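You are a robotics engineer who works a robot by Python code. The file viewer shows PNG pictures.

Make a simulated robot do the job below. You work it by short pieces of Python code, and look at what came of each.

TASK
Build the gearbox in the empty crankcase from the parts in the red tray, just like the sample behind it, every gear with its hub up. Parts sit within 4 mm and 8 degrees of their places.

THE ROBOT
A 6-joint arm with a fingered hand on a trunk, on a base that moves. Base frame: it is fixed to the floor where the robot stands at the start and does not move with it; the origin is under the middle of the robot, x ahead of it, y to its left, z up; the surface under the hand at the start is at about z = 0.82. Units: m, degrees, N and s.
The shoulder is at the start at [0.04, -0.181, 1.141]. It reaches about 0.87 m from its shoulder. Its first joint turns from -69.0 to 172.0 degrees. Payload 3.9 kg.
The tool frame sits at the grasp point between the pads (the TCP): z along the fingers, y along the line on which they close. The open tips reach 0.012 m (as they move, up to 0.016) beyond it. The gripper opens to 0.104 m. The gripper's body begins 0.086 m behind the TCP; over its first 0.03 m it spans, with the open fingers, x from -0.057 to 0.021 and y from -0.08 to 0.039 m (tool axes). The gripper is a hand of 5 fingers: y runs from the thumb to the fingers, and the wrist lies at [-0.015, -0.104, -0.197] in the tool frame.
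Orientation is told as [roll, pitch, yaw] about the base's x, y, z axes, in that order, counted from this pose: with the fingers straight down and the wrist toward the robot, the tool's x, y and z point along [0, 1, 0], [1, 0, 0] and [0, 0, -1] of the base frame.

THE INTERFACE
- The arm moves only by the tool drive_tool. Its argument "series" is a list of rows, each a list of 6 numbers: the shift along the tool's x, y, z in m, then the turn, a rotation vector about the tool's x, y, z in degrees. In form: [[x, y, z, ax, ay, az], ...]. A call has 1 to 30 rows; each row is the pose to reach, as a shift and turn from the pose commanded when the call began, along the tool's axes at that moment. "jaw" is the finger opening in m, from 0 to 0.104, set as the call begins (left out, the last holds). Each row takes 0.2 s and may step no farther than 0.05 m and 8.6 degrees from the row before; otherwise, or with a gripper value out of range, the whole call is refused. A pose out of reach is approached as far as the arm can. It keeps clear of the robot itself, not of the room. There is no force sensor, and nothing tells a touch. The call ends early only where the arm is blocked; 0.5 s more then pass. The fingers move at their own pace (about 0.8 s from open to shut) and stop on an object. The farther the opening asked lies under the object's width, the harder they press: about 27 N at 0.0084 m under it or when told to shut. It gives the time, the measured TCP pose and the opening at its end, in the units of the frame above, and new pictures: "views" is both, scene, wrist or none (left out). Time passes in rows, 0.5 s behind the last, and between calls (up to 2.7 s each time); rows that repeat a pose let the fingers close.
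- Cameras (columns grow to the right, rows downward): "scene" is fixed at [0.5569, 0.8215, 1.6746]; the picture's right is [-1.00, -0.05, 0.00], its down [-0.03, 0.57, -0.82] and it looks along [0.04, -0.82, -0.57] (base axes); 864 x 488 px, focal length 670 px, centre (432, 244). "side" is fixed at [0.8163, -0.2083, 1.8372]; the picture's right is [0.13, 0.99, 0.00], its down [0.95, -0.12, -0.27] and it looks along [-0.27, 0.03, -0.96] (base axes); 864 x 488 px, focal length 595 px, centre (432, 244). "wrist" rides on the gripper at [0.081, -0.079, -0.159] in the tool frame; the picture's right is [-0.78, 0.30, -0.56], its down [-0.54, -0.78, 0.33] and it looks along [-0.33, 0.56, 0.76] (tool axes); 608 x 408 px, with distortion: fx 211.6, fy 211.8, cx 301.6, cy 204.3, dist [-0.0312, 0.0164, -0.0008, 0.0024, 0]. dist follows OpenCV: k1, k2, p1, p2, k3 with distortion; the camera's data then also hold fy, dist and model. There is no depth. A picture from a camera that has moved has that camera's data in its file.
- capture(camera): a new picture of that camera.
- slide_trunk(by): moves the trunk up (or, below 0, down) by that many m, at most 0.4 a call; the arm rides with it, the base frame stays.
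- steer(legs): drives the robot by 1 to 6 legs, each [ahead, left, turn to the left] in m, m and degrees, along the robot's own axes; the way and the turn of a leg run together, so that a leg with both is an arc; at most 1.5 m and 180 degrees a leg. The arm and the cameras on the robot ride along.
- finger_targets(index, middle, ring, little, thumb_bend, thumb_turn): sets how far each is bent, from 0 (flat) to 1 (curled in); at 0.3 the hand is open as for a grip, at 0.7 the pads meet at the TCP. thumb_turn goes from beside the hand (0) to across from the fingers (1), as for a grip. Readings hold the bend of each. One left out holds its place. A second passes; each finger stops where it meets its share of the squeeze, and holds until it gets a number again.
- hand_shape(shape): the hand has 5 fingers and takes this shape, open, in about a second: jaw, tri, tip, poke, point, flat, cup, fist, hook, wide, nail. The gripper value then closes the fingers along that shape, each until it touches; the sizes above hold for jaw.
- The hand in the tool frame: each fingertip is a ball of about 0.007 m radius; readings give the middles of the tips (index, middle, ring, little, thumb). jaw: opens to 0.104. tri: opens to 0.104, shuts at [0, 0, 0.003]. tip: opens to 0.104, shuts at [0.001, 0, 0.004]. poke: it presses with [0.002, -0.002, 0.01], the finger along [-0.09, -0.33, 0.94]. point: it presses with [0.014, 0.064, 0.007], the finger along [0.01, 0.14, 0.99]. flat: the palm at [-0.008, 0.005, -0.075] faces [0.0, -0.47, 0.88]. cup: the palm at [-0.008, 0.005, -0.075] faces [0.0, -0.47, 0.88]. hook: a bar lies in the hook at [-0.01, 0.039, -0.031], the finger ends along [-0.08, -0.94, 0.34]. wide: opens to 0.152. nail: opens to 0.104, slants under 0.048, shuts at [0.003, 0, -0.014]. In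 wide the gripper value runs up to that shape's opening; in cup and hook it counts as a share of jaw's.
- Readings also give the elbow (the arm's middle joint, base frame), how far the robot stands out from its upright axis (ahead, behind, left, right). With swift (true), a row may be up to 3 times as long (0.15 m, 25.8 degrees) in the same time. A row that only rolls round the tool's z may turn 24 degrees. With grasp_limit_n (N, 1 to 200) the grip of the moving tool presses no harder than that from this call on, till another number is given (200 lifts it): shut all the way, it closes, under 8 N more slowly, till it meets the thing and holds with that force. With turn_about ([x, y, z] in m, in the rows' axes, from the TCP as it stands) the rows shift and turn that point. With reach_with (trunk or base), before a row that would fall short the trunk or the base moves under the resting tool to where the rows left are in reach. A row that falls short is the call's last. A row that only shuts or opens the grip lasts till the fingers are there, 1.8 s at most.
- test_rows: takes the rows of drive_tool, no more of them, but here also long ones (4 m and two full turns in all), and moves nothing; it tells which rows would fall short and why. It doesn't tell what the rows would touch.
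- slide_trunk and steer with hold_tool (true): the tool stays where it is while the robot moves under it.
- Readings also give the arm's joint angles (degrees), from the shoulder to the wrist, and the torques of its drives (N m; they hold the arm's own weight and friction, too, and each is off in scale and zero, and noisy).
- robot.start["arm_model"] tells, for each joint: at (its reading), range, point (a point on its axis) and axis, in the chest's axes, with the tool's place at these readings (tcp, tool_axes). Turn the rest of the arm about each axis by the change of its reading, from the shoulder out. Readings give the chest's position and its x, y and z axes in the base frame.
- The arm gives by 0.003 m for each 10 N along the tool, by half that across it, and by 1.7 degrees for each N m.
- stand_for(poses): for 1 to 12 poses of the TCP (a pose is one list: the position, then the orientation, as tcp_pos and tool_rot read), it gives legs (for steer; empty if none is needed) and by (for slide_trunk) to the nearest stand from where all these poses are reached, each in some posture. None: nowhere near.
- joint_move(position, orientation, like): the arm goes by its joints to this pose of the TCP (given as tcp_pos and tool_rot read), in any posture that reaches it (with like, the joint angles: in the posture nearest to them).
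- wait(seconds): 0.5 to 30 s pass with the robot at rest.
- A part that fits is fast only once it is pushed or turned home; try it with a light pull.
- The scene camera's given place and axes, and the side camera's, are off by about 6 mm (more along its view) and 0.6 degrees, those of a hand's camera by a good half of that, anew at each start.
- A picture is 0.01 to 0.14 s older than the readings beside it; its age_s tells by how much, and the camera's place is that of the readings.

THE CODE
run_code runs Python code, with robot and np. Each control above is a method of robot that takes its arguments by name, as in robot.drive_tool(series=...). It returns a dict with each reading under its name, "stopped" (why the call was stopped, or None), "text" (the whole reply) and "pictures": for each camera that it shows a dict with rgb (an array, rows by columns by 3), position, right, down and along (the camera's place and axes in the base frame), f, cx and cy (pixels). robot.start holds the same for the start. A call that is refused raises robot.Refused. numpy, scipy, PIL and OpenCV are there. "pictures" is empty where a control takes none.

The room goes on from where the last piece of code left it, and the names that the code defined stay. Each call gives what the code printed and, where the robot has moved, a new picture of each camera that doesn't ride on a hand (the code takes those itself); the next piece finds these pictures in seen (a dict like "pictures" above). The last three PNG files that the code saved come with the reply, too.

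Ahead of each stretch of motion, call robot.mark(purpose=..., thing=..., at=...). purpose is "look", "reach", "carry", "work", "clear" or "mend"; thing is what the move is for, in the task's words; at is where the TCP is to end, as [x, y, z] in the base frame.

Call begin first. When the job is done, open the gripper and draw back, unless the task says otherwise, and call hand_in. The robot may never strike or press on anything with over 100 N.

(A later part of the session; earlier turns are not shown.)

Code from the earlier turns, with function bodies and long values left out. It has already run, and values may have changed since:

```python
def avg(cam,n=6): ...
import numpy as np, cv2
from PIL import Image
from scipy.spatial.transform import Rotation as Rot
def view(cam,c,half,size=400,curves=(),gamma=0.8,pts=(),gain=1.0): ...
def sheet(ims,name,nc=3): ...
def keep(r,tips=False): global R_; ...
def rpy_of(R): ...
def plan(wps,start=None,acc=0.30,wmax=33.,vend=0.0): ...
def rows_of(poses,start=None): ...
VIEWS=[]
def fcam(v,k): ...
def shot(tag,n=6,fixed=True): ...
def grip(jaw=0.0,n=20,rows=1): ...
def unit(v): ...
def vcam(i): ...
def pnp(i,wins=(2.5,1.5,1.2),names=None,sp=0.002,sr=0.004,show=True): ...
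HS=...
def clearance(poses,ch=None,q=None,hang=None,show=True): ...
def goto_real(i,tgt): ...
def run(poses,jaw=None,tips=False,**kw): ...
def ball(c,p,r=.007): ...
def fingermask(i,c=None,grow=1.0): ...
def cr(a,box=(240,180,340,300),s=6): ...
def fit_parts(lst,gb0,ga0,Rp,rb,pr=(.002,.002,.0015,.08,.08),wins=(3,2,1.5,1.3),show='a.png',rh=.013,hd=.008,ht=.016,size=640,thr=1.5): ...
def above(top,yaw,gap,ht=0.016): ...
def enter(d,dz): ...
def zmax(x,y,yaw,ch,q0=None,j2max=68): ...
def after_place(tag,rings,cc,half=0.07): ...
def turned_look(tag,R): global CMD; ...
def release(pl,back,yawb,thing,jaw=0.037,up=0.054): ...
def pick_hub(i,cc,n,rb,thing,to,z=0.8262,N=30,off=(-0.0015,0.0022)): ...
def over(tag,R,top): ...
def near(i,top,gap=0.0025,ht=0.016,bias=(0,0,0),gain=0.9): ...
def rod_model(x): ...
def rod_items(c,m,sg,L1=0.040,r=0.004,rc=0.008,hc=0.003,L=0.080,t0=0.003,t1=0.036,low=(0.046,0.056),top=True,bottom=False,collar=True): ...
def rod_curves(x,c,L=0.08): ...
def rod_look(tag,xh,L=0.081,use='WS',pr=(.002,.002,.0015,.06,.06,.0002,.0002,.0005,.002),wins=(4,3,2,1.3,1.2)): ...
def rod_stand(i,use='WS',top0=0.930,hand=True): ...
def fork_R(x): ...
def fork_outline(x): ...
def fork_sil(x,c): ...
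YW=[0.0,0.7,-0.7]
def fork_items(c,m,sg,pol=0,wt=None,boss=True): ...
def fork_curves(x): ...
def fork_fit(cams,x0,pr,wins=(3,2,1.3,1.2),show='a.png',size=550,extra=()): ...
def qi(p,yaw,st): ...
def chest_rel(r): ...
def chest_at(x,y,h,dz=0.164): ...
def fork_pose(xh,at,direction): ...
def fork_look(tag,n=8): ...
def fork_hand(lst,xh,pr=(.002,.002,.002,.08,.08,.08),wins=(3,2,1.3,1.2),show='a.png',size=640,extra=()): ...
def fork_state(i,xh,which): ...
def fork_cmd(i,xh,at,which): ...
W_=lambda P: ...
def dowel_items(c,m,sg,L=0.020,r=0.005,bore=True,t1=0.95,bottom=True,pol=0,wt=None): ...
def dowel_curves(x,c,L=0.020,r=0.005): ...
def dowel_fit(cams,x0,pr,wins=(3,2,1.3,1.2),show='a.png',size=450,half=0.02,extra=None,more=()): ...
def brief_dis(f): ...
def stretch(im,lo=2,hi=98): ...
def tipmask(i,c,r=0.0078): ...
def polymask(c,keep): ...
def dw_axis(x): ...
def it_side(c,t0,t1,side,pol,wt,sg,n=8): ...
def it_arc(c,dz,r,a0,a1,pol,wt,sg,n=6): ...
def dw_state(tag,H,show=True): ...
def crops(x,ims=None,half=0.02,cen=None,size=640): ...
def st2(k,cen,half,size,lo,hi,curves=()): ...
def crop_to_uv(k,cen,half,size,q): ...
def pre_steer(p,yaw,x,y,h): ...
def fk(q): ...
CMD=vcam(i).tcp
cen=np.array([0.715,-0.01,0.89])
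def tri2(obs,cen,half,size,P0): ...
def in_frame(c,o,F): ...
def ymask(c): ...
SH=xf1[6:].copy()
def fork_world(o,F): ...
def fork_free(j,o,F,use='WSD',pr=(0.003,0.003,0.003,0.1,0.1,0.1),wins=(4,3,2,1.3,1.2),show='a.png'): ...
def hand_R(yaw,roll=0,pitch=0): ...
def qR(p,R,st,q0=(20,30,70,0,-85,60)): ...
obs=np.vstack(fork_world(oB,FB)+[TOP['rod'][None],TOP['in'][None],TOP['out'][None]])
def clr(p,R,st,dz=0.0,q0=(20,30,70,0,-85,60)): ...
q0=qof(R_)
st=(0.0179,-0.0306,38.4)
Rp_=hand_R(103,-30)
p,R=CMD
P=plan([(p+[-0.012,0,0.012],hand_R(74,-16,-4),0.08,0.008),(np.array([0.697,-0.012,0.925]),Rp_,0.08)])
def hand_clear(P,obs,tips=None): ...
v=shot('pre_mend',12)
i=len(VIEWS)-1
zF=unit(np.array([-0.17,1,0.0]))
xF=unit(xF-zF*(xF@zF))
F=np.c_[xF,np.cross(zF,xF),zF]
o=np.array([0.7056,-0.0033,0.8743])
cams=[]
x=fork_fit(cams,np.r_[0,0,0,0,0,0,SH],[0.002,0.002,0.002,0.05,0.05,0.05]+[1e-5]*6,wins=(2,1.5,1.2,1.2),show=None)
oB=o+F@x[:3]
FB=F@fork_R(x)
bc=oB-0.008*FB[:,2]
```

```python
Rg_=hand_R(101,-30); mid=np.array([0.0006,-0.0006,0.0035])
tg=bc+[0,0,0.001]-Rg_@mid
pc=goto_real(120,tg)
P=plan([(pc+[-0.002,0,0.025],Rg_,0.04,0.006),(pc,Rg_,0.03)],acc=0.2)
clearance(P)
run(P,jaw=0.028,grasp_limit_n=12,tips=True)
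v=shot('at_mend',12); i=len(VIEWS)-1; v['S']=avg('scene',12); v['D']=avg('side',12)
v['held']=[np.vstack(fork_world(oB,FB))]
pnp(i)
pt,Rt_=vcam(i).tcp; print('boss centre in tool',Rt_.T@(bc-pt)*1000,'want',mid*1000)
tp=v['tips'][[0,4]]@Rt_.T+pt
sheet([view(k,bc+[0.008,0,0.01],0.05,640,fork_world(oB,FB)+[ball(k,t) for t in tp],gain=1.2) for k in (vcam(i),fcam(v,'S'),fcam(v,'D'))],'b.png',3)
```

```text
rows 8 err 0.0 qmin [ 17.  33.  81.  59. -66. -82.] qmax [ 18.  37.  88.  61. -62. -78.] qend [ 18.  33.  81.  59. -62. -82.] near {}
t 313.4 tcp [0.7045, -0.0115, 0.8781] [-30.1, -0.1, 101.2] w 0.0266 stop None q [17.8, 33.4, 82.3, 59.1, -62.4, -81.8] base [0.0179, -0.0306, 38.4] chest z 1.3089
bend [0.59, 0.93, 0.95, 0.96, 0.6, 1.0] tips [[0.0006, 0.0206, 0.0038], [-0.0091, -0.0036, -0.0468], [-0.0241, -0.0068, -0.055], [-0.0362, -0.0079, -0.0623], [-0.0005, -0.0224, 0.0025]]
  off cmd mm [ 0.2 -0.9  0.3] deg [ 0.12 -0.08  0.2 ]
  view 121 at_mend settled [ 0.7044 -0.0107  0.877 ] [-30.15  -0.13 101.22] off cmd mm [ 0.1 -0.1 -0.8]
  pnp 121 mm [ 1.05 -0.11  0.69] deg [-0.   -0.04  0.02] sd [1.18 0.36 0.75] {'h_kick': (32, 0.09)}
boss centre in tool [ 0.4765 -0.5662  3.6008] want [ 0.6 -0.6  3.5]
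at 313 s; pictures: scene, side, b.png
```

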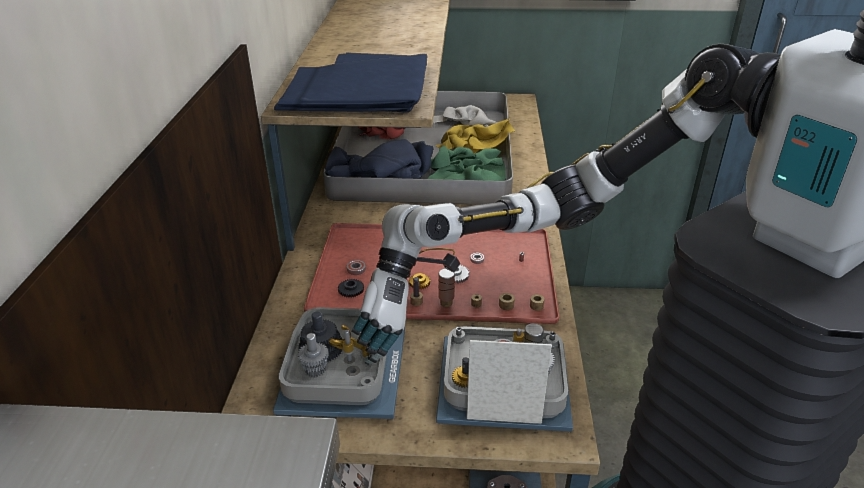

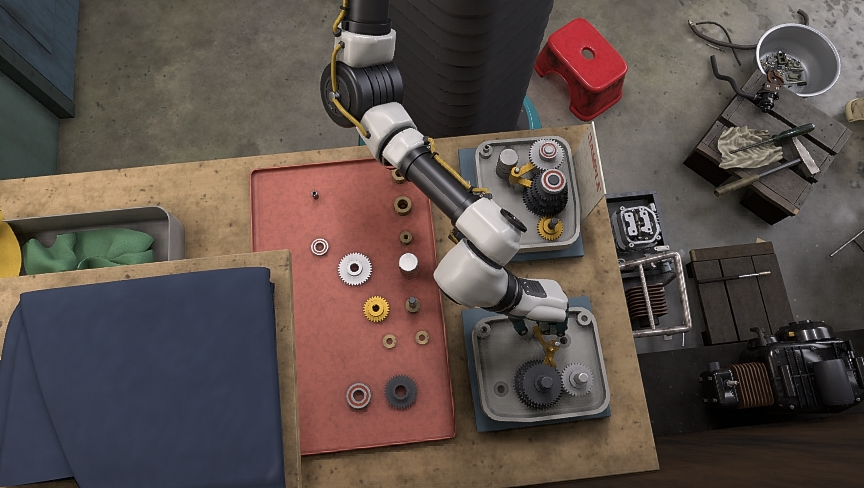

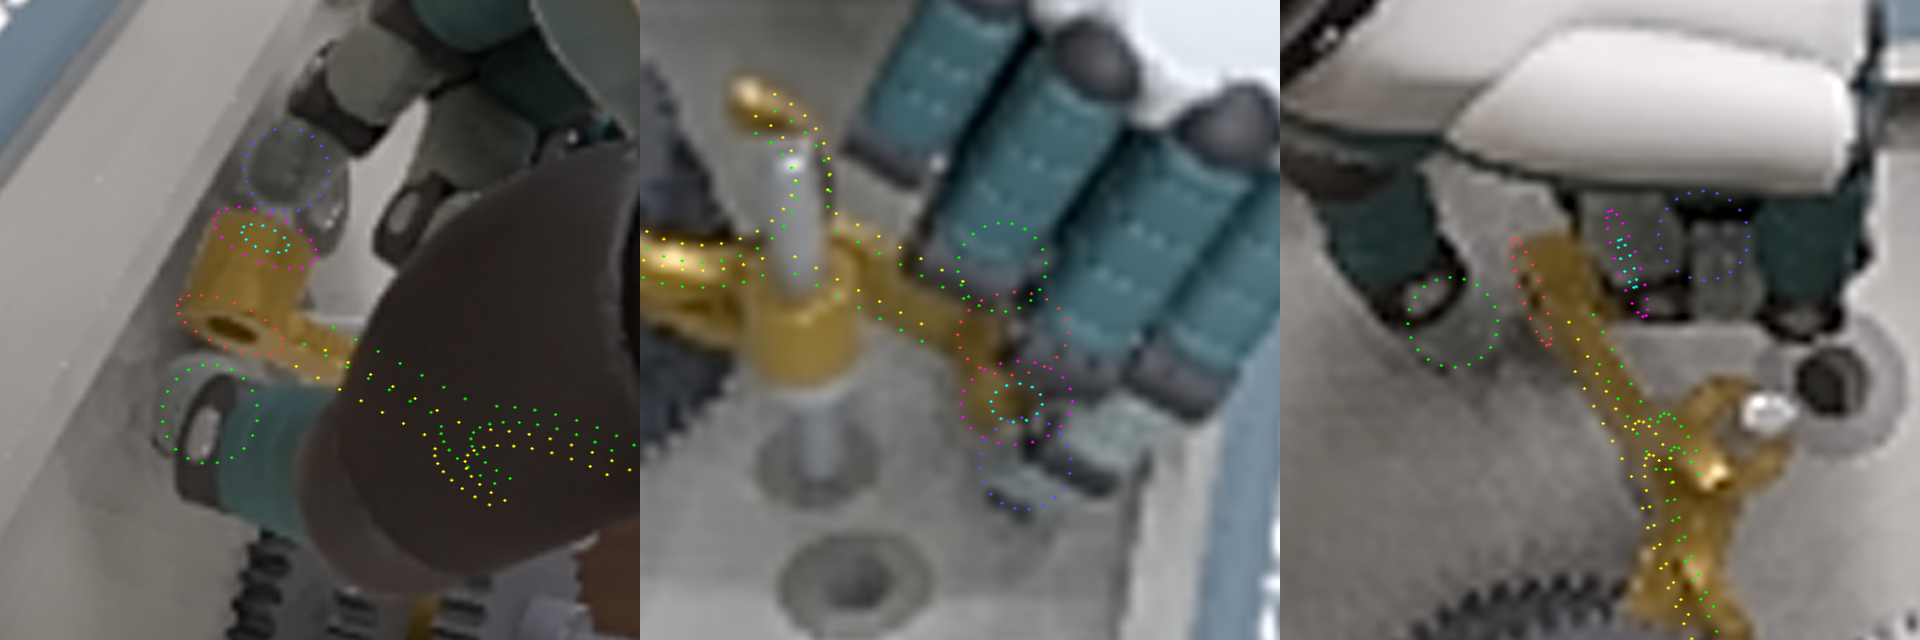

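```python
grip(0.0,12,2)
v=shot('grip_mend',8); i=len(VIEWS)-1
p,R=CMD
run([(p+np.array([-0.3,-0.12,1])*dz,R) for dz in (0.002,0.006,0.012,0.019,0.026)],tips=True)
v=shot('lift_mend',12); i=len(VIEWS)-1; v['S']=avg('scene',12); v['D']=avg('side',12)
o=oB+np.array([-0.3,-0.12,1])*0.026
v['held']=[np.vstack(fork_world(o,FB))]
pnp(i)
A=VIEWS[i-1]['W']; B=VIEWS[i]['W']
Image.fromarray(np.clip(np.hstack([cr(A,(250,180,360,290)),cr(B,(250,180,360,290))]),0,255).astype(np.uint8)).save('a.png')
sheet([view(k,bc+[0.008,0,0.03],0.06,640,fork_world(o,FB),gain=1.2) for k in (vcam(i),fcam(v,'S'),fcam(v,'D'))],'b.png',3)
```

```text
t 314.5 tcp [0.7042, -0.0117, 0.8784] [-30.1, -0.1, 101.2] w 0.0078 stop None q [17.7, 33.5, 82.3, 59.2, -62.4, -81.7] base [0.0179, -0.0306, 38.4] chest z 1.3089
bend [0.66, 0.93, 0.95, 0.96, 0.66, 1.0] tips [[0.0011, 0.0101, 0.0041], [-0.0089, -0.0044, -0.048], [-0.0248, -0.0068, -0.0564], [-0.0362, -0.0079, -0.0623], [0.0, -0.0151, 0.0037]]
  view 122 grip_mend settled [ 0.7041 -0.0109  0.8771] [-30.13  -0.13 101.21] off cmd mm [-0.2 -0.3 -0.7]
t 316.1 tcp [0.6956, -0.0133, 0.904] [-29.9, -0.1, 101.3] w 0.0097 stop None q [15.7, 36.0, 88.6, 59.4, -64.1, -76.6] base [0.0179, -0.0306, 38.4] chest z 1.3089
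bend [0.68, 1.0, 1.0, 1.0, 0.65, 1.0] tips [[0.0015, 0.0098, 0.0036], [-0.008, -0.0019, -0.0584], [-0.0248, -0.0046, -0.0647], [-0.0366, -0.0051, -0.0704], [0.0006, -0.0136, 0.003]]
  off cmd mm [-0.9  0.4  0.2] deg [0.08 0.12 0.3 ]
  view 123 lift_mend settled [ 0.6963 -0.0117  0.903 ] [-30.02   0.08 101.19] off cmd mm [-0.2  2.  -0.8]
  pnp 123 mm [ 0.78 -1.5   0.38] deg [ 0.09 -0.02 -0.03] sd [0.27 0.36 0.22] {'h_kick': (32, 0.08), 'h_dB': (32, 0.2)}
at 316 s; pictures: scene, side, a.png, b.png
```

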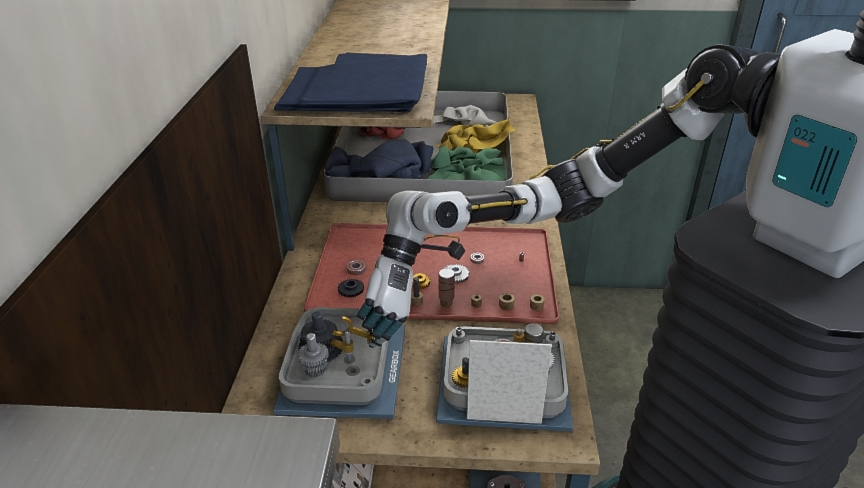

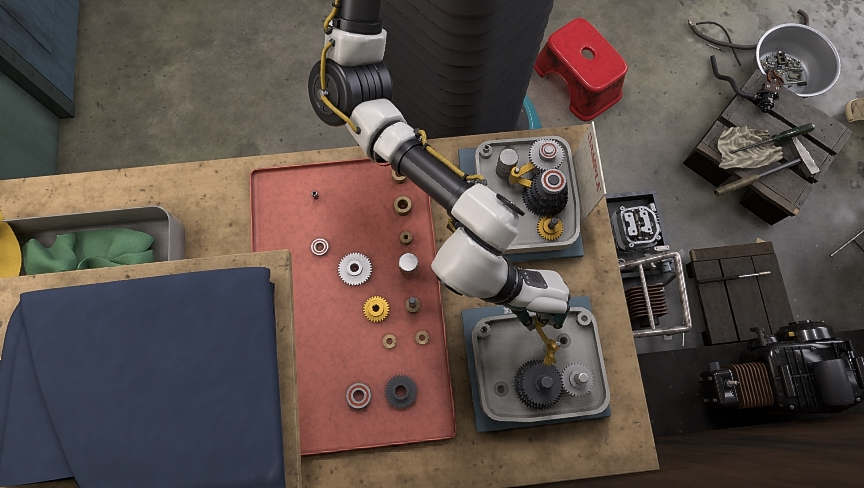

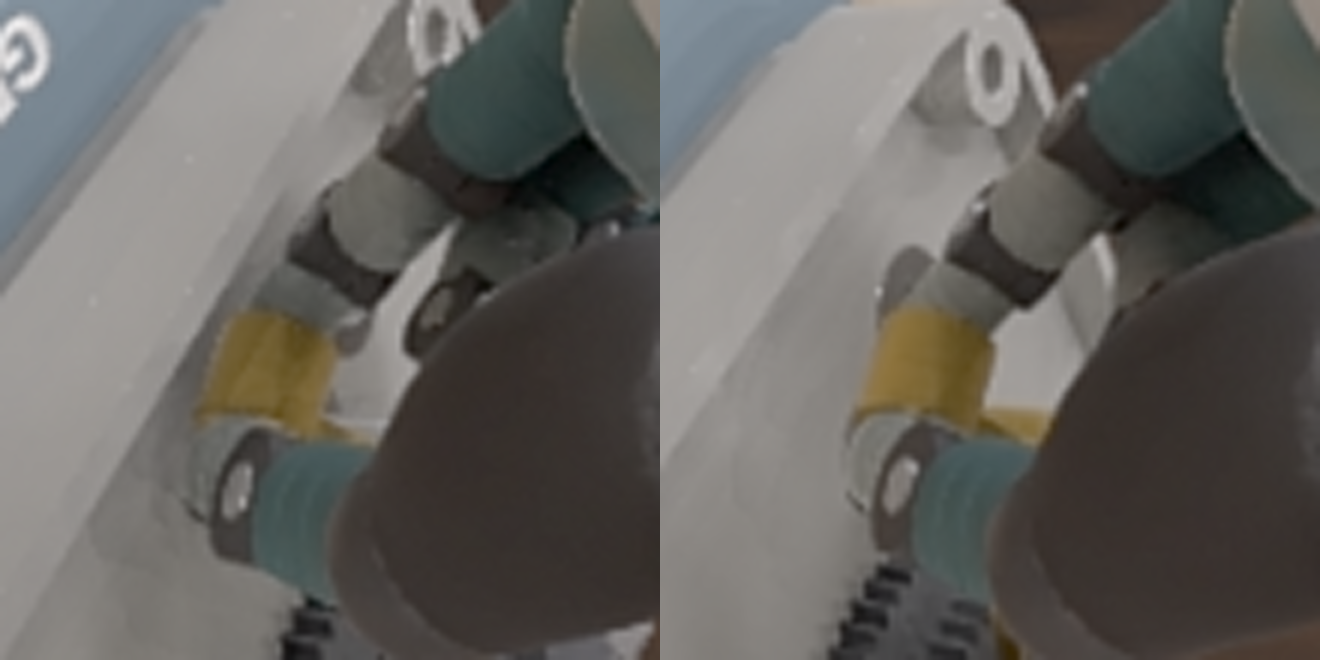

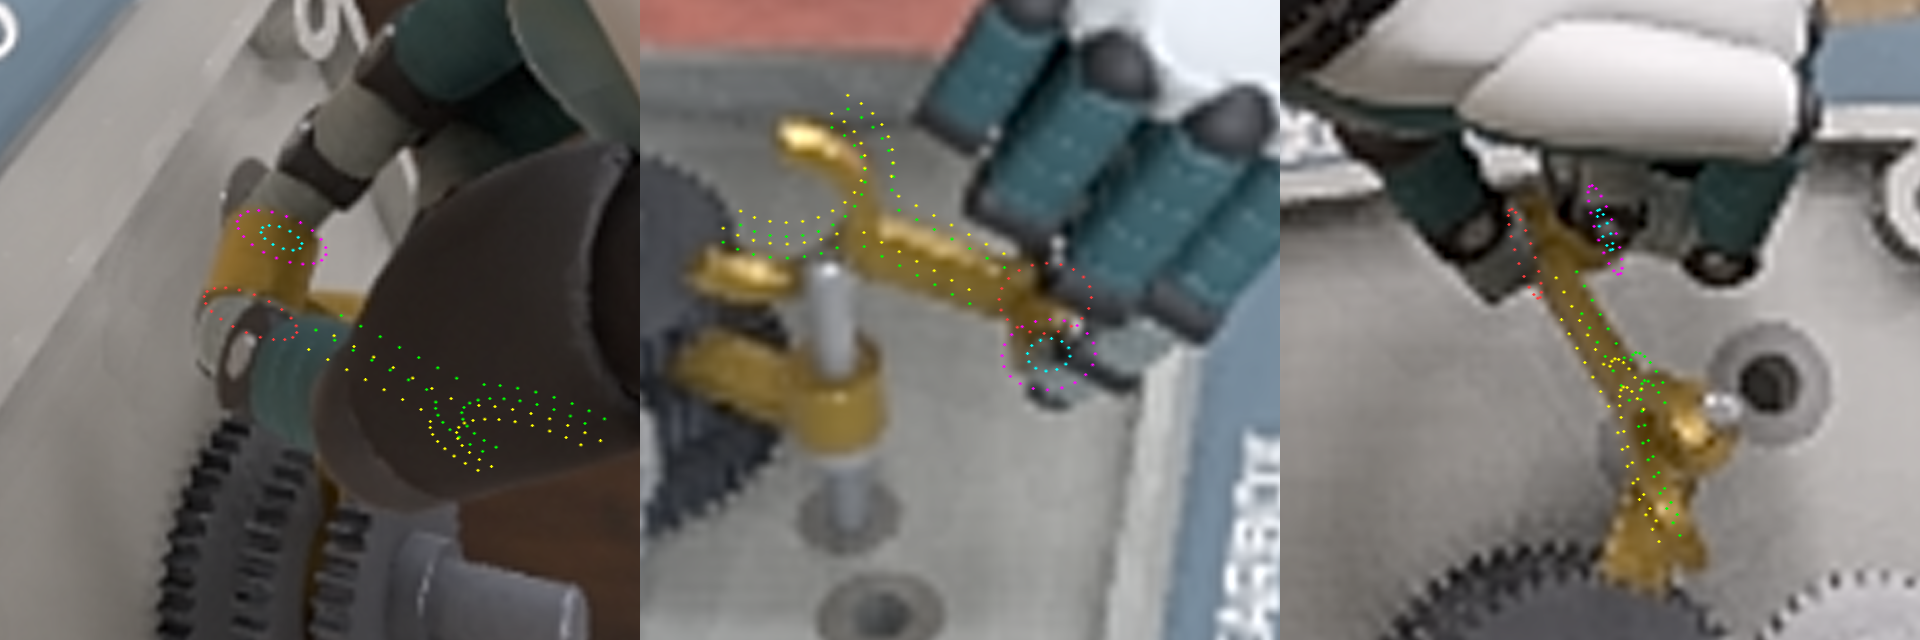

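```python
lay=np.array([0.713,-0.296])
P=plan([(np.array([0.695,-0.04,0.93]),hand_R(85,-28),0.1,0.015),(np.array([0.725,-0.16,0.925]),hand_R(38,-22),0.15,0.03),(np.r_[lay+[0.002,0.012],0.88],hand_R(12,-20),0.12,0.012),(np.r_[lay,0.858],hand_R(10,-20),0.06)],acc=0.25,wmax=38)
clearance(P+[(np.r_[lay,0.835],hand_R(10,-20))])
for pp,RR in P: print(np.round(pp,3),np.round(rpy_of(RR)))
print(robot.test_rows(series=rows_of(P))['text'][:60])
```

```text
rows 18 err 0.0 qmin [ -5.  36.  76.  11. -63. -73.] qmax [ 15.  50.  97.  58. -51.  30.] qend [ -2.  45.  76.  11. -51.  28.] near {'table': (0.02, 17, 3)}
[ 0.696 -0.019  0.909] [-30.  -0.  98.]
[ 0.696 -0.03   0.92 ] [-29.  -0.  91.]
[ 0.696 -0.044  0.928] [-28.  -0.  84.]
[ 0.7   -0.061  0.929] [-27.  -0.  77.]
[ 0.705 -0.08   0.928] [-26.  -1.  69.]
[ 0.71  -0.099  0.928] [-25.  -1.  62.]
[ 0.715 -0.118  0.927] [-24.  -1.  54.]
[ 0.719 -0.137  0.926] [-23.  -0.  47.]
[ 0.723 -0.159  0.923] [-22.  -0.  40.]
[ 0.723 -0.183  0.917] [-22.  -0.  33.]
[ 0.721 -0.205  0.909] [-21.  -0.  29.]
[ 0.72  -0.227  0.901] [-21.  -0.  24.]
[ 0.718 -0.249  0.893] [-21.  -0.  19.]
[ 0.716 -0.271  0.885] [-20.  -0.  15.]
[ 0.714 -0.287  0.874] [-20.  -0.  12.]
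[ 0.714 -0.293  0.864] [-20.  -0.  11.]
[ 0.713 -0.296  0.858] [-20.   0.  10.]
every row is in reach
fingertips at the last pose, as now be
at 316 s; pictures: scene, side
```

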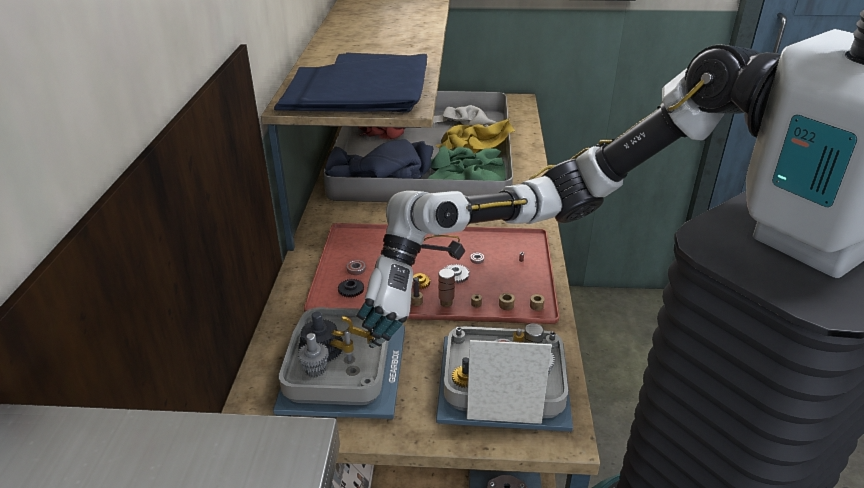

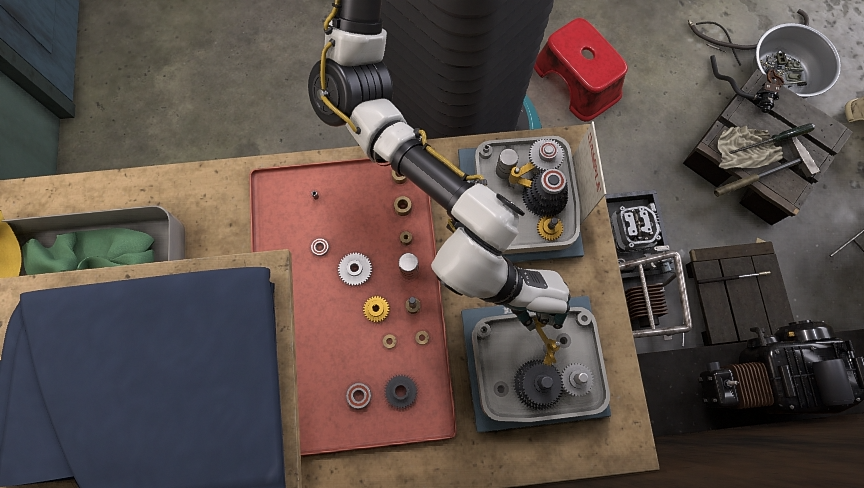

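```python
robot.mark(purpose='mend',thing='upper shift fork',at=[0.713,-0.296,0.835])
run(P,tips=True)
v=shot('over_lay',12); i=len(VIEWS)-1; v['S']=avg('scene',12); v['D']=avg('side',12)
pnp(i)
def fork_in_pinch(j,elev):
    pt,Rt_=vcam(j).tcp
    zF=Rt_[:,1]; h=unit(np.cross(zF,[0,0,1.0])); u=np.cross(h,zF)
    xF=h*np.cos(np.radians(elev))+u*np.sin(np.radians(elev))
    return pt+Rt_@np.array([0.0006,-0.0018+0.008,0.0035]),np.c_[xF,np.cross(zF,xF),zF]
o,F=fork_in_pinch(i,5)
sheet([view(k,o+F@[0.03,0,-0.01],0.06,640,fork_world(o,F),gain=1.2) for k in (vcam(i),fcam(v,'S'),fcam(v,'D'))],'b.png',3)
```

```text
t 320.7 tcp [0.7121, -0.2958, 0.8591] [-20.0, -0.3, 10.1] w 0.0101 stop None q [-5.4, 49.3, 82.4, 13.3, -54.2, 31.0] base [0.0179, -0.0306, 38.4] chest z 1.3078
bend [0.67, 1.0, 1.0, 1.0, 0.65, 1.0] tips [[0.0007, 0.0093, 0.0046], [-0.008, -0.0019, -0.0584], [-0.0247, -0.0037, -0.0652], [-0.0366, -0.0051, -0.0704], [0.0021, -0.014, 0.0031]]
  off cmd mm [-0.9  0.2  1.1] deg [ 0.05 -0.3   0.1 ]
  view 124 over_lay settled [ 0.7137 -0.2952  0.858 ] [-20.01  -0.14  10.09] off cmd mm [0.7 0.8 0. ]
  pnp 124 mm [-0.21 -0.42 -0.5 ] deg [ 0.03 -0.08  0.03] sd [0.08 0.11 0.21] {'d4': (31, 0.18), 'gold': (29, 0.3), 'ringA': (32, 0.16), 'ringB': (32, 0.29)}
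at 321 s; pictures: scene, side, b.png
```

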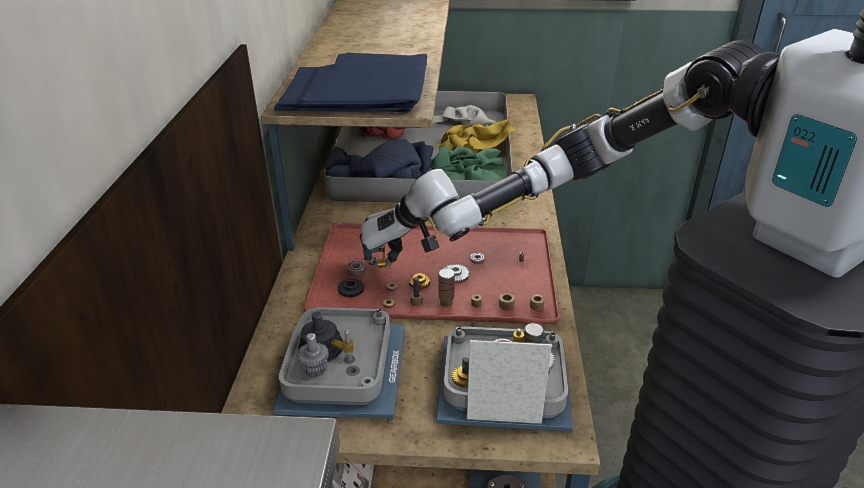

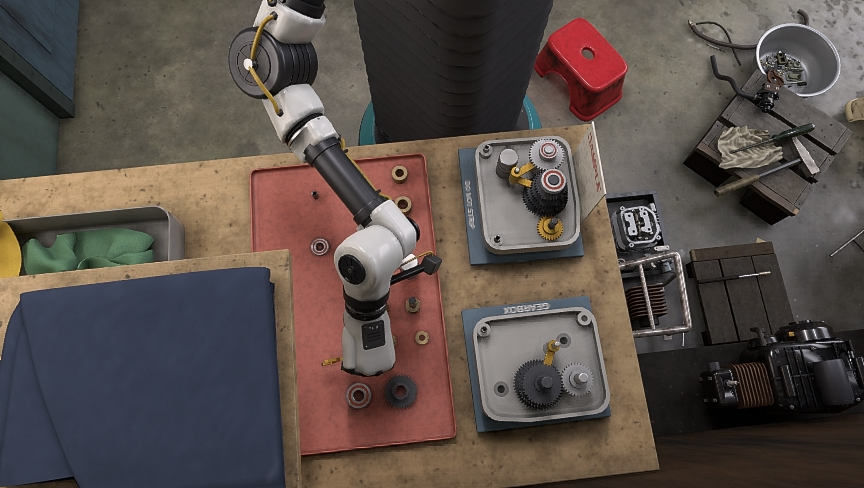

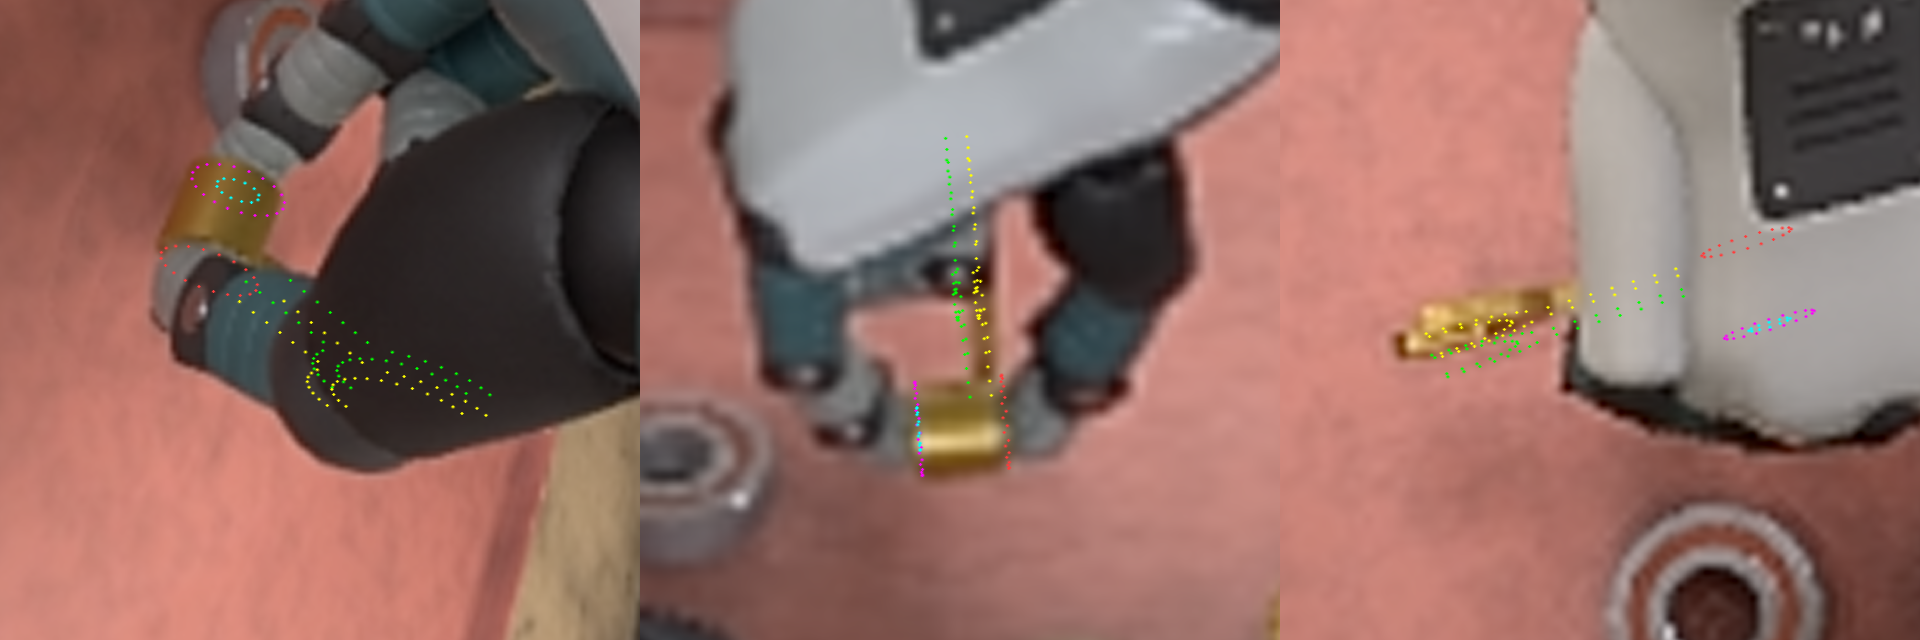

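```python
pt,Rt_=vcam(i).tcp
p,R=CMD
pl=p-[0,0,pt[2]-0.8349]
run(plan([(pl,R,0.03)],acc=0.15))
run([(pl,R)]*2,jaw=0.03,tips=True)
v=shot('laid',12); i=len(VIEWS)-1; v['S']=avg('scene',12); v['D']=avg('side',12); pnp(i)
o,F=fork_in_pinch(i,10.5)
sheet([view(k,o+F@[0.03,0,-0.01],0.06,640,fork_world(o,F),gain=1.2) for k in (vcam(i),fcam(v,'S'),fcam(v,'D'))],'b.png',3)
```

```text
t 322.5 tcp [0.7119, -0.2955, 0.8374] [-20.0, -0.3, 10.2] w 0.0094 stop None q [-3.6, 45.9, 78.4, 10.8, -51.5, 29.3] base [0.0179, -0.0306, 38.4] chest z 1.3078
  off cmd mm [-1.1  0.5  2. ] deg [ 0.05 -0.3   0.2 ]
t 324.6 tcp [0.7115, -0.296, 0.8371] [-20.0, -0.3, 10.2] w 0.0277 stop None q [-3.6, 45.9, 78.3, 10.8, -51.5, 29.2] base [0.0179, -0.0306, 38.4] chest z 1.3078
bend [0.58, 0.93, 0.96, 0.97, 0.58, 1.0] tips [[-0.0001, 0.0222, 0.0041], [-0.0088, -0.0041, -0.0482], [-0.0248, -0.0072, -0.0561], [-0.0371, -0.0076, -0.0626], [0.0, -0.0237, 0.0029]]
  off cmd mm [-1.5  0.   1.7] deg [ 0.05 -0.3   0.2 ]
  view 125 laid settled [ 0.7116 -0.2964  0.8351] [-19.98  -0.08  10.03] off cmd mm [-1.4 -0.4 -0.3]
  pnp 125 mm [ 1.19  0.54 -0.13] deg [-0.02 -0.04  0.03] sd [0.09 0.07 0.19] {'d4': (32, 0.13), 'gold': (27, 0.27), 'ringA': (32, 0.11), 'ringB': (32, 0.24)}
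at 325 s; pictures: scene, side, b.png
```

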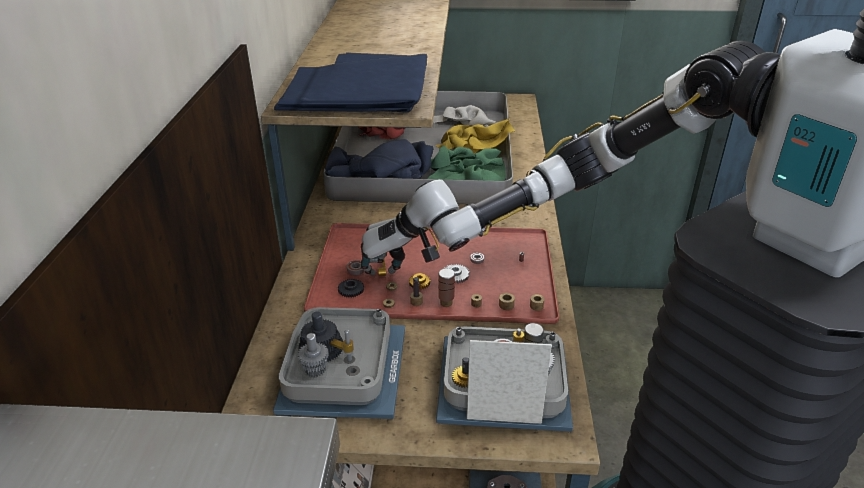

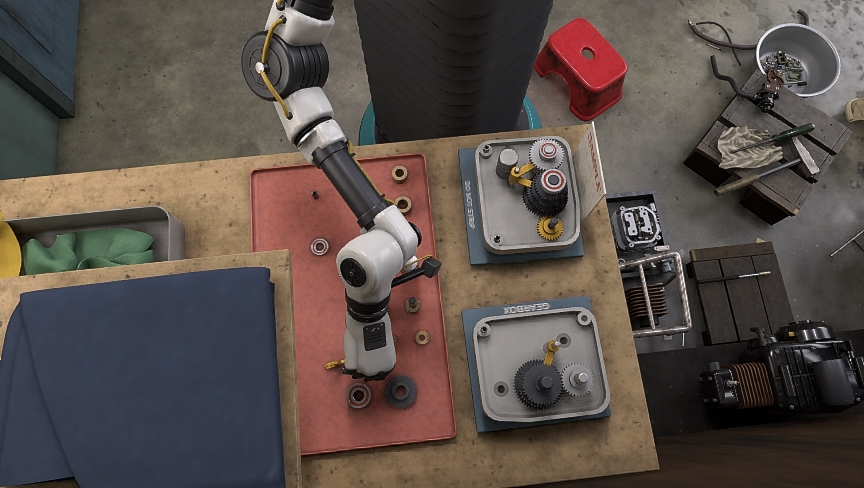

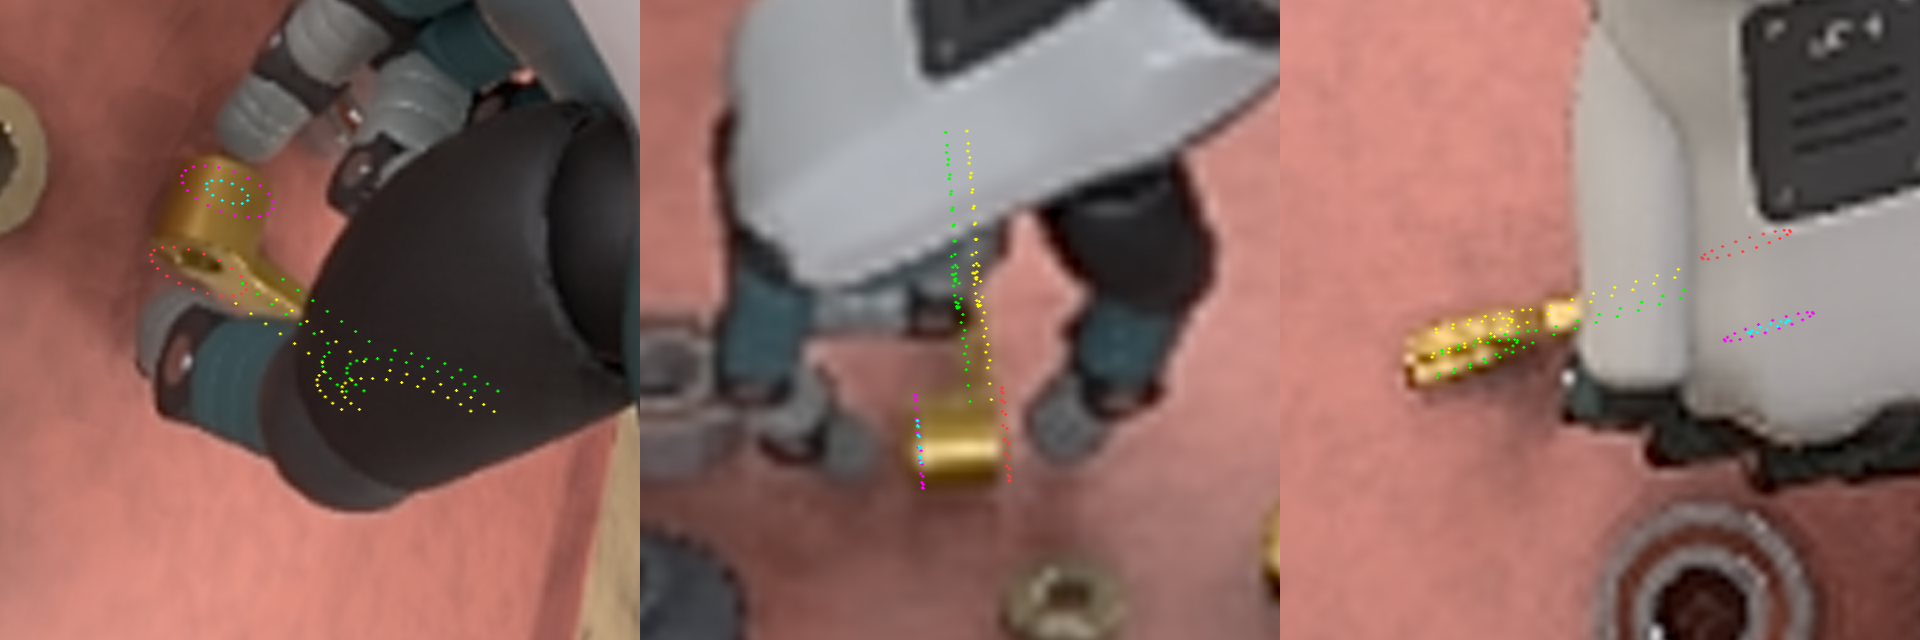

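```python
o=o+F[:,2]*0.001
obs=np.vstack(fork_world(o,F)); up=obs[obs[:,2].argmax()]; print(up)
p,R=CMD
n_=F[:,2]
for yw,rl in ((-75,10),(-65,10)):
    Rq=hand_R(yw,rl)
    a=np.r_[(up+n_*0.021)[:2],0.858]; b=np.r_[(up-n_*0.010)[:2],0.856]
    P=plan([(p+[0,0.004,0.03],hand_R(5,-18),0.08,0.012),(np.r_[a[:2]+[0,0.02],0.888],hand_R(yw+20,rl-5),0.1,0.012),(a+[0,0,0.012],Rq,0.06,0.005),(a,Rq,0.04,0.003),(b,Rq,0.025)],wmax=38)
    clearance(P)
    tipsc=np.array([[0.001,0.008,0.004],[-0.0085,-0.003,-0.05],[-0.025,-0.007,-0.056],[-0.037,-0.007,-0.063],[0,-0.009,0.003],[-0.009,0.012,-0.032]])
    print(hand_clear(P,obs,tipsc))
print(robot.test_rows(series=rows_of(P))['text'][:60])
```

```text
[ 0.7195 -0.3521  0.8615]
rows 21 err 0.0 qmin [ -3.  42.  58.   2. -80.  30.] qmax [ 16.  48.  80.  13. -53. 108.] qend [  6.  45.  69.   7. -80. 108.] near {'table': (0.029, 0, 3)}
[(-0.006, 4), (0.007, 0), (0.016, 0), (0.021, 4), (0.024, 4), (0.026, 4), (0.029, 4), (0.029, 0), (0.03, 0), (0.029, 0), (0.027, 0), (0.022, 4), (0.017, 4), (0.014, 4), (0.012, 4), (0.007, 4), (0.002, 4), (-0.002, 4), (-0.005, 4), (-0.004, 4), (-0.0, 4)]
rows 20 err 0.0 qmin [ -3.  45.  63.   7. -73.  30.] qmax [ 10.  50.  81.  14. -53. 104.] qend [  0.  48.  73.  11. -73. 104.] near {'shelf': (0.032, 9, 10), 'table': (0.028, 0, 3)}
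[(-0.006, 4), (0.007, 0), (0.017, 0), (0.022, 4), (0.025, 4), (0.028, 4), (0.029, 4), (0.029, 4), (0.029, 4), (0.026, 4), (0.021, 4), (0.015, 4), (0.012, 4), (0.01, 4), (0.005, 4), (0.0, 4), (-0.004, 4), (-0.004, 4), (-0.003, 4), (0.001, 4)]
every row is in reach
fingertips at the last pose, as now be
at 325 s; pictures: scene, side
```

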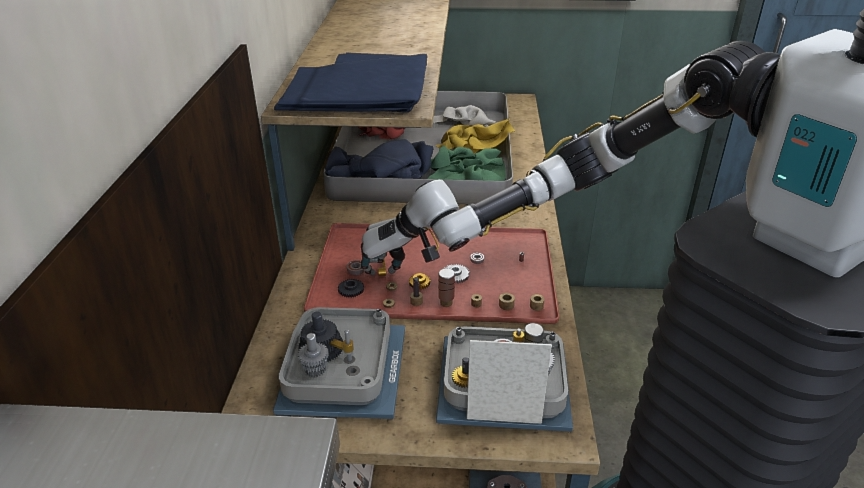

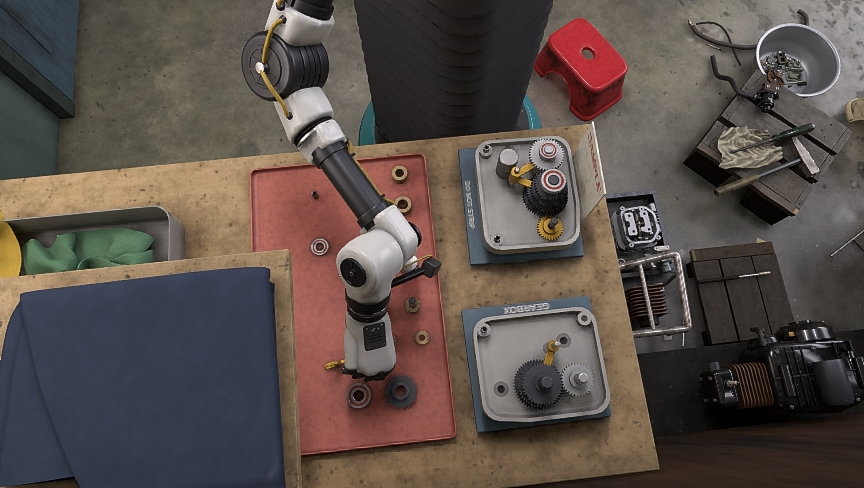

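```python
Rq=hand_R(-78,8); it_=np.array([0.0,0.0222,0.004])
face=o-0.012*n_   # the plate's upper face
u0=up+n_*((face-up)@n_)
a=np.r_[(u0+n_*0.016)[:2],0.8545]-Rq@it_; b=np.r_[(u0-n_*0.012)[:2],0.8535]-Rq@it_
P=plan([(p+[0,0.004,0.03],hand_R(5,-18),0.08,0.012),(np.r_[a[:2]+[-0.002,0.012],0.885],hand_R(-58,3),0.1,0.012),(a+[0,0,0.012],Rq,0.06,0.005),(a,Rq,0.04,0.003),(b,Rq,0.025)],wmax=38)
clearance(P)
tipsc=np.array(R_['fingertips']+[[-0.009,0.012,-0.032]])
print(hand_clear(P,obs,tipsc))
run(P)
v=shot('tipped',12); i=len(VIEWS)-1; v['S']=avg('scene',12); v['D']=avg('side',12); pnp(i)
sheet([view(k,np.array([0.70,-0.325,0.83]),0.07,640,gain=1.2) for k in (vcam(i),fcam(v,'S'),fcam(v,'D'))],'b.png',3)
```

```text
rows 21 err 0.0 qmin [ -3.  40.  59.  -0. -86.  30.] qmax [ 18.  48.  81.  12. -53. 109.] qend [  9.  42.  69.   4. -86. 109.] near {'table': (0.028, 0, 3)}
[(0.008, 4), (0.014, 4), (0.02, 4), (0.021, 4), (0.022, 4), (0.024, 4), (0.025, 4), (0.027, 4), (0.027, 0), (0.025, 0), (0.023, 0), (0.019, 0), (0.013, 0), (0.008, 0), (0.007, 0), (0.003, 0), (-0.001, 0), (-0.004, 0), (-0.004, 0), (-0.001, 0), (0.003, 0)]
t 329.4 tcp [0.7004, -0.3328, 0.8578] [8.1, -0.2, -78.0] w 0.0304 stop None q [8.4, 42.6, 70.5, 4.2, -86.6, 109.3] base [0.0179, -0.0306, 38.4] chest z 1.3078
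  off cmd mm [-0.5  0.1  0.3] deg [-0.17 -0.14  0.  ]
  view 126 tipped settled [ 0.7008 -0.3341  0.8579] [  8.1   -0.11 -78.02] off cmd mm [-0.1 -1.3  0.5]
  pnp 126 mm [ 0.56  1.4  -1.32] deg [-0.15  0.3  -0.09] sd [0.08 0.09 0.19] {'d4': (29, 0.42), 's4': (32, 0.16), 'gold': (32, 0.37), 'ringA': (30, 0.33), 'bL': (32, 0.14)}
at 329 s; pictures: scene, side, b.png
```

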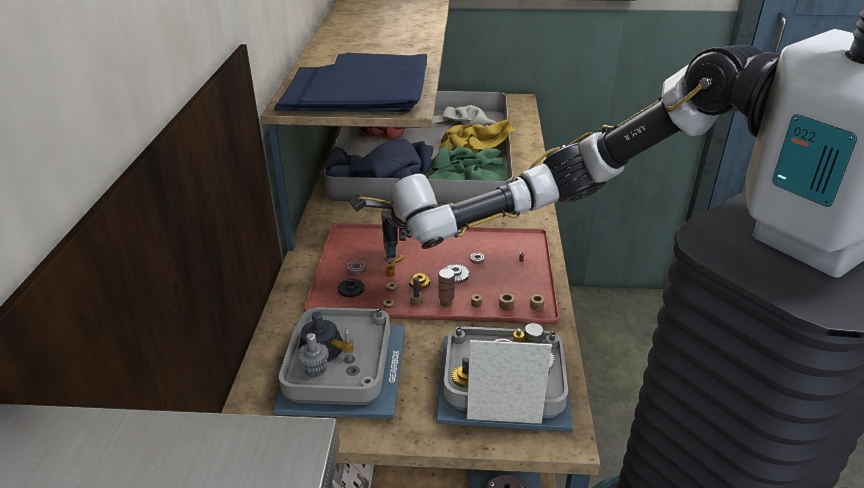

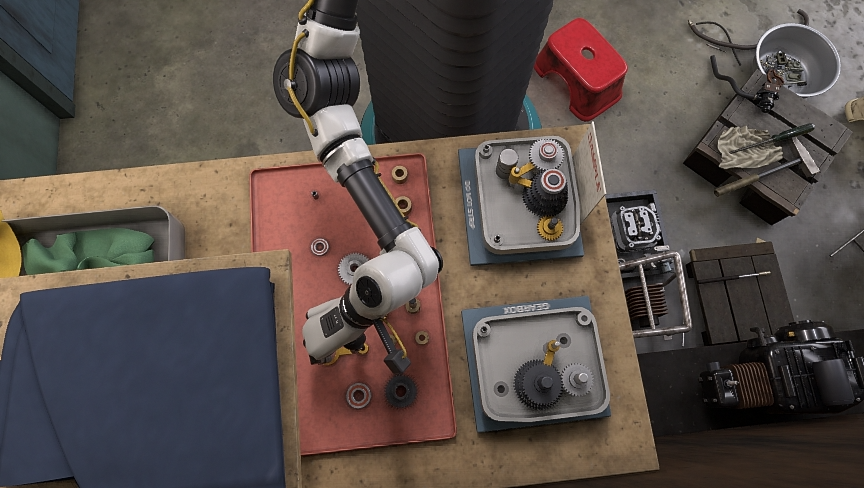

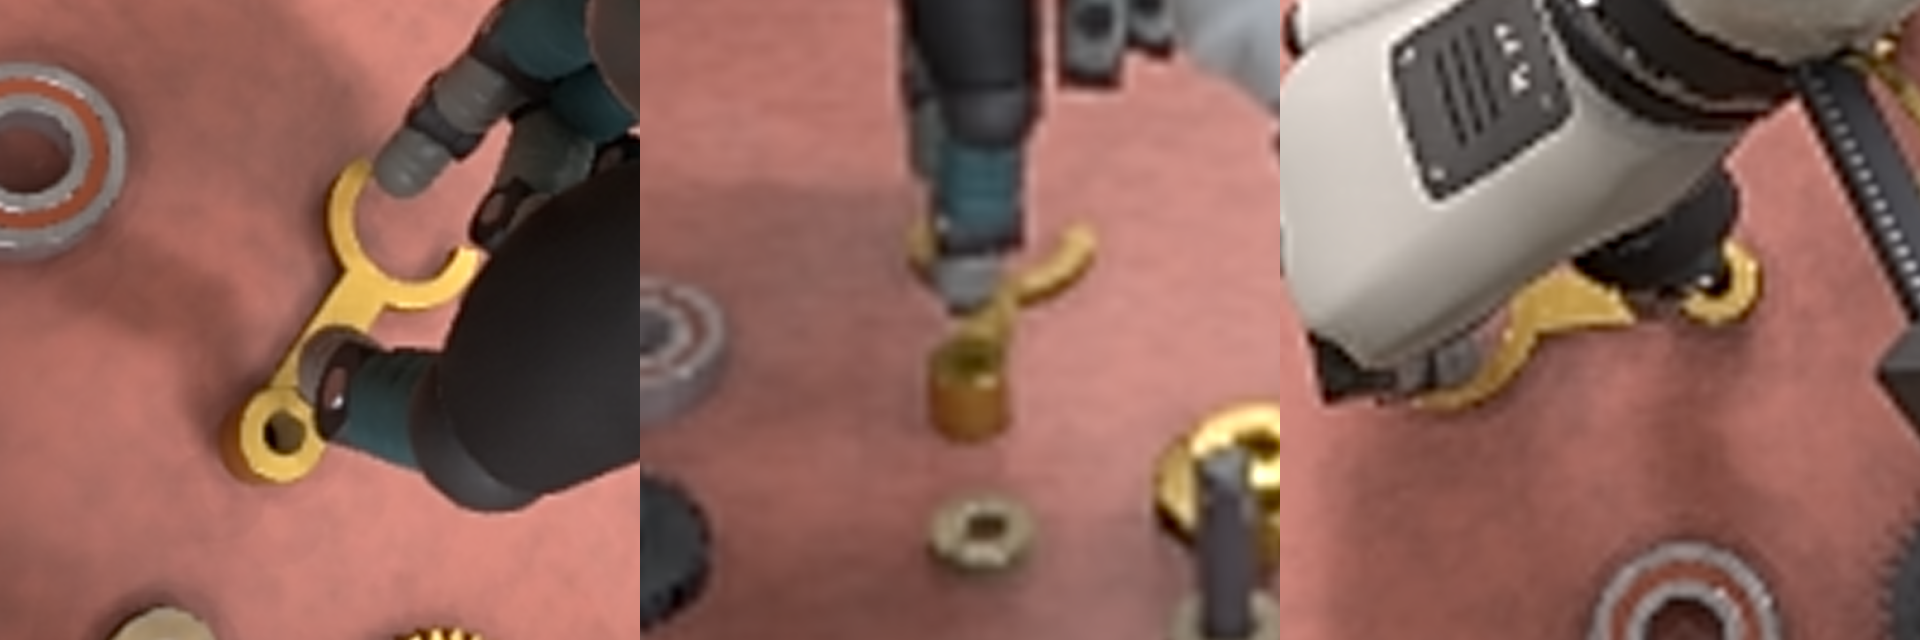

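```python
cw,cs,cd=vcam(i),fcam(v,'S'),fcam(v,'D')
cen=np.array([0.70,-0.325,0.83])
bt,e=tri2([(cw,(283,433)),(cd,(430,280))],cen,0.07,640,cen); print(bt,e)
F=Rot.from_euler('z',-93,degrees=True).as_matrix()
oB,FB=fork_free(i,np.r_[bt[:2],0.8387],F,pr=(0.002,0.002,0.0005,0.003,0.003,0.08),wins=(5,3,2,1.3,1.2))
dirB=np.degrees(np.arctan2(FB[1,0],FB[0,0])); print(dirB)
for dy in (0,5,10): print([clr(np.r_[oB[:2],z],hand_R(dirB+dy,0,1.5),st) for z in (0.838,0.87,0.92)])
```

```text
[ 0.6946 -0.2999  0.8333] [-0.03 -0.07  0.06 -0.13]
  boss top [-0.0016  0.0008  0.0004] tilt [-0.13 -0.07] dir 1.74 shape mm [ 1.6  -0.47 -0.35 -0.88 -0.33 -0.51] sd [0.09 0.08 0.23] [0.14 0.16 0.11] [0.01 0.01 0.01 0.01 0.01 0.01]
  top [ 0.6955 -0.2984  0.8391] arm [-0.022 -1.     0.002] axis [-0.001  0.002  1.   ]
-91.26003861359453
[([27, 34, 49, -4, -93, 110], {}), ([26, 36, 56, -1, -99, 109], {}), ([25, 39, 65, 1, -107, 107], {})]
[([24, 34, 53, -3, -92, 106], {}), ([23, 37, 60, -1, -98, 106], {}), ([22, 40, 68, 3, -106, 104], {})]
[([21, 35, 56, -2, -90, 103], {}), ([20, 37, 63, 0, -96, 102], {}), ([20, 41, 71, 4, -104, 102], {})]
at 329 s; pictures: a.png
```

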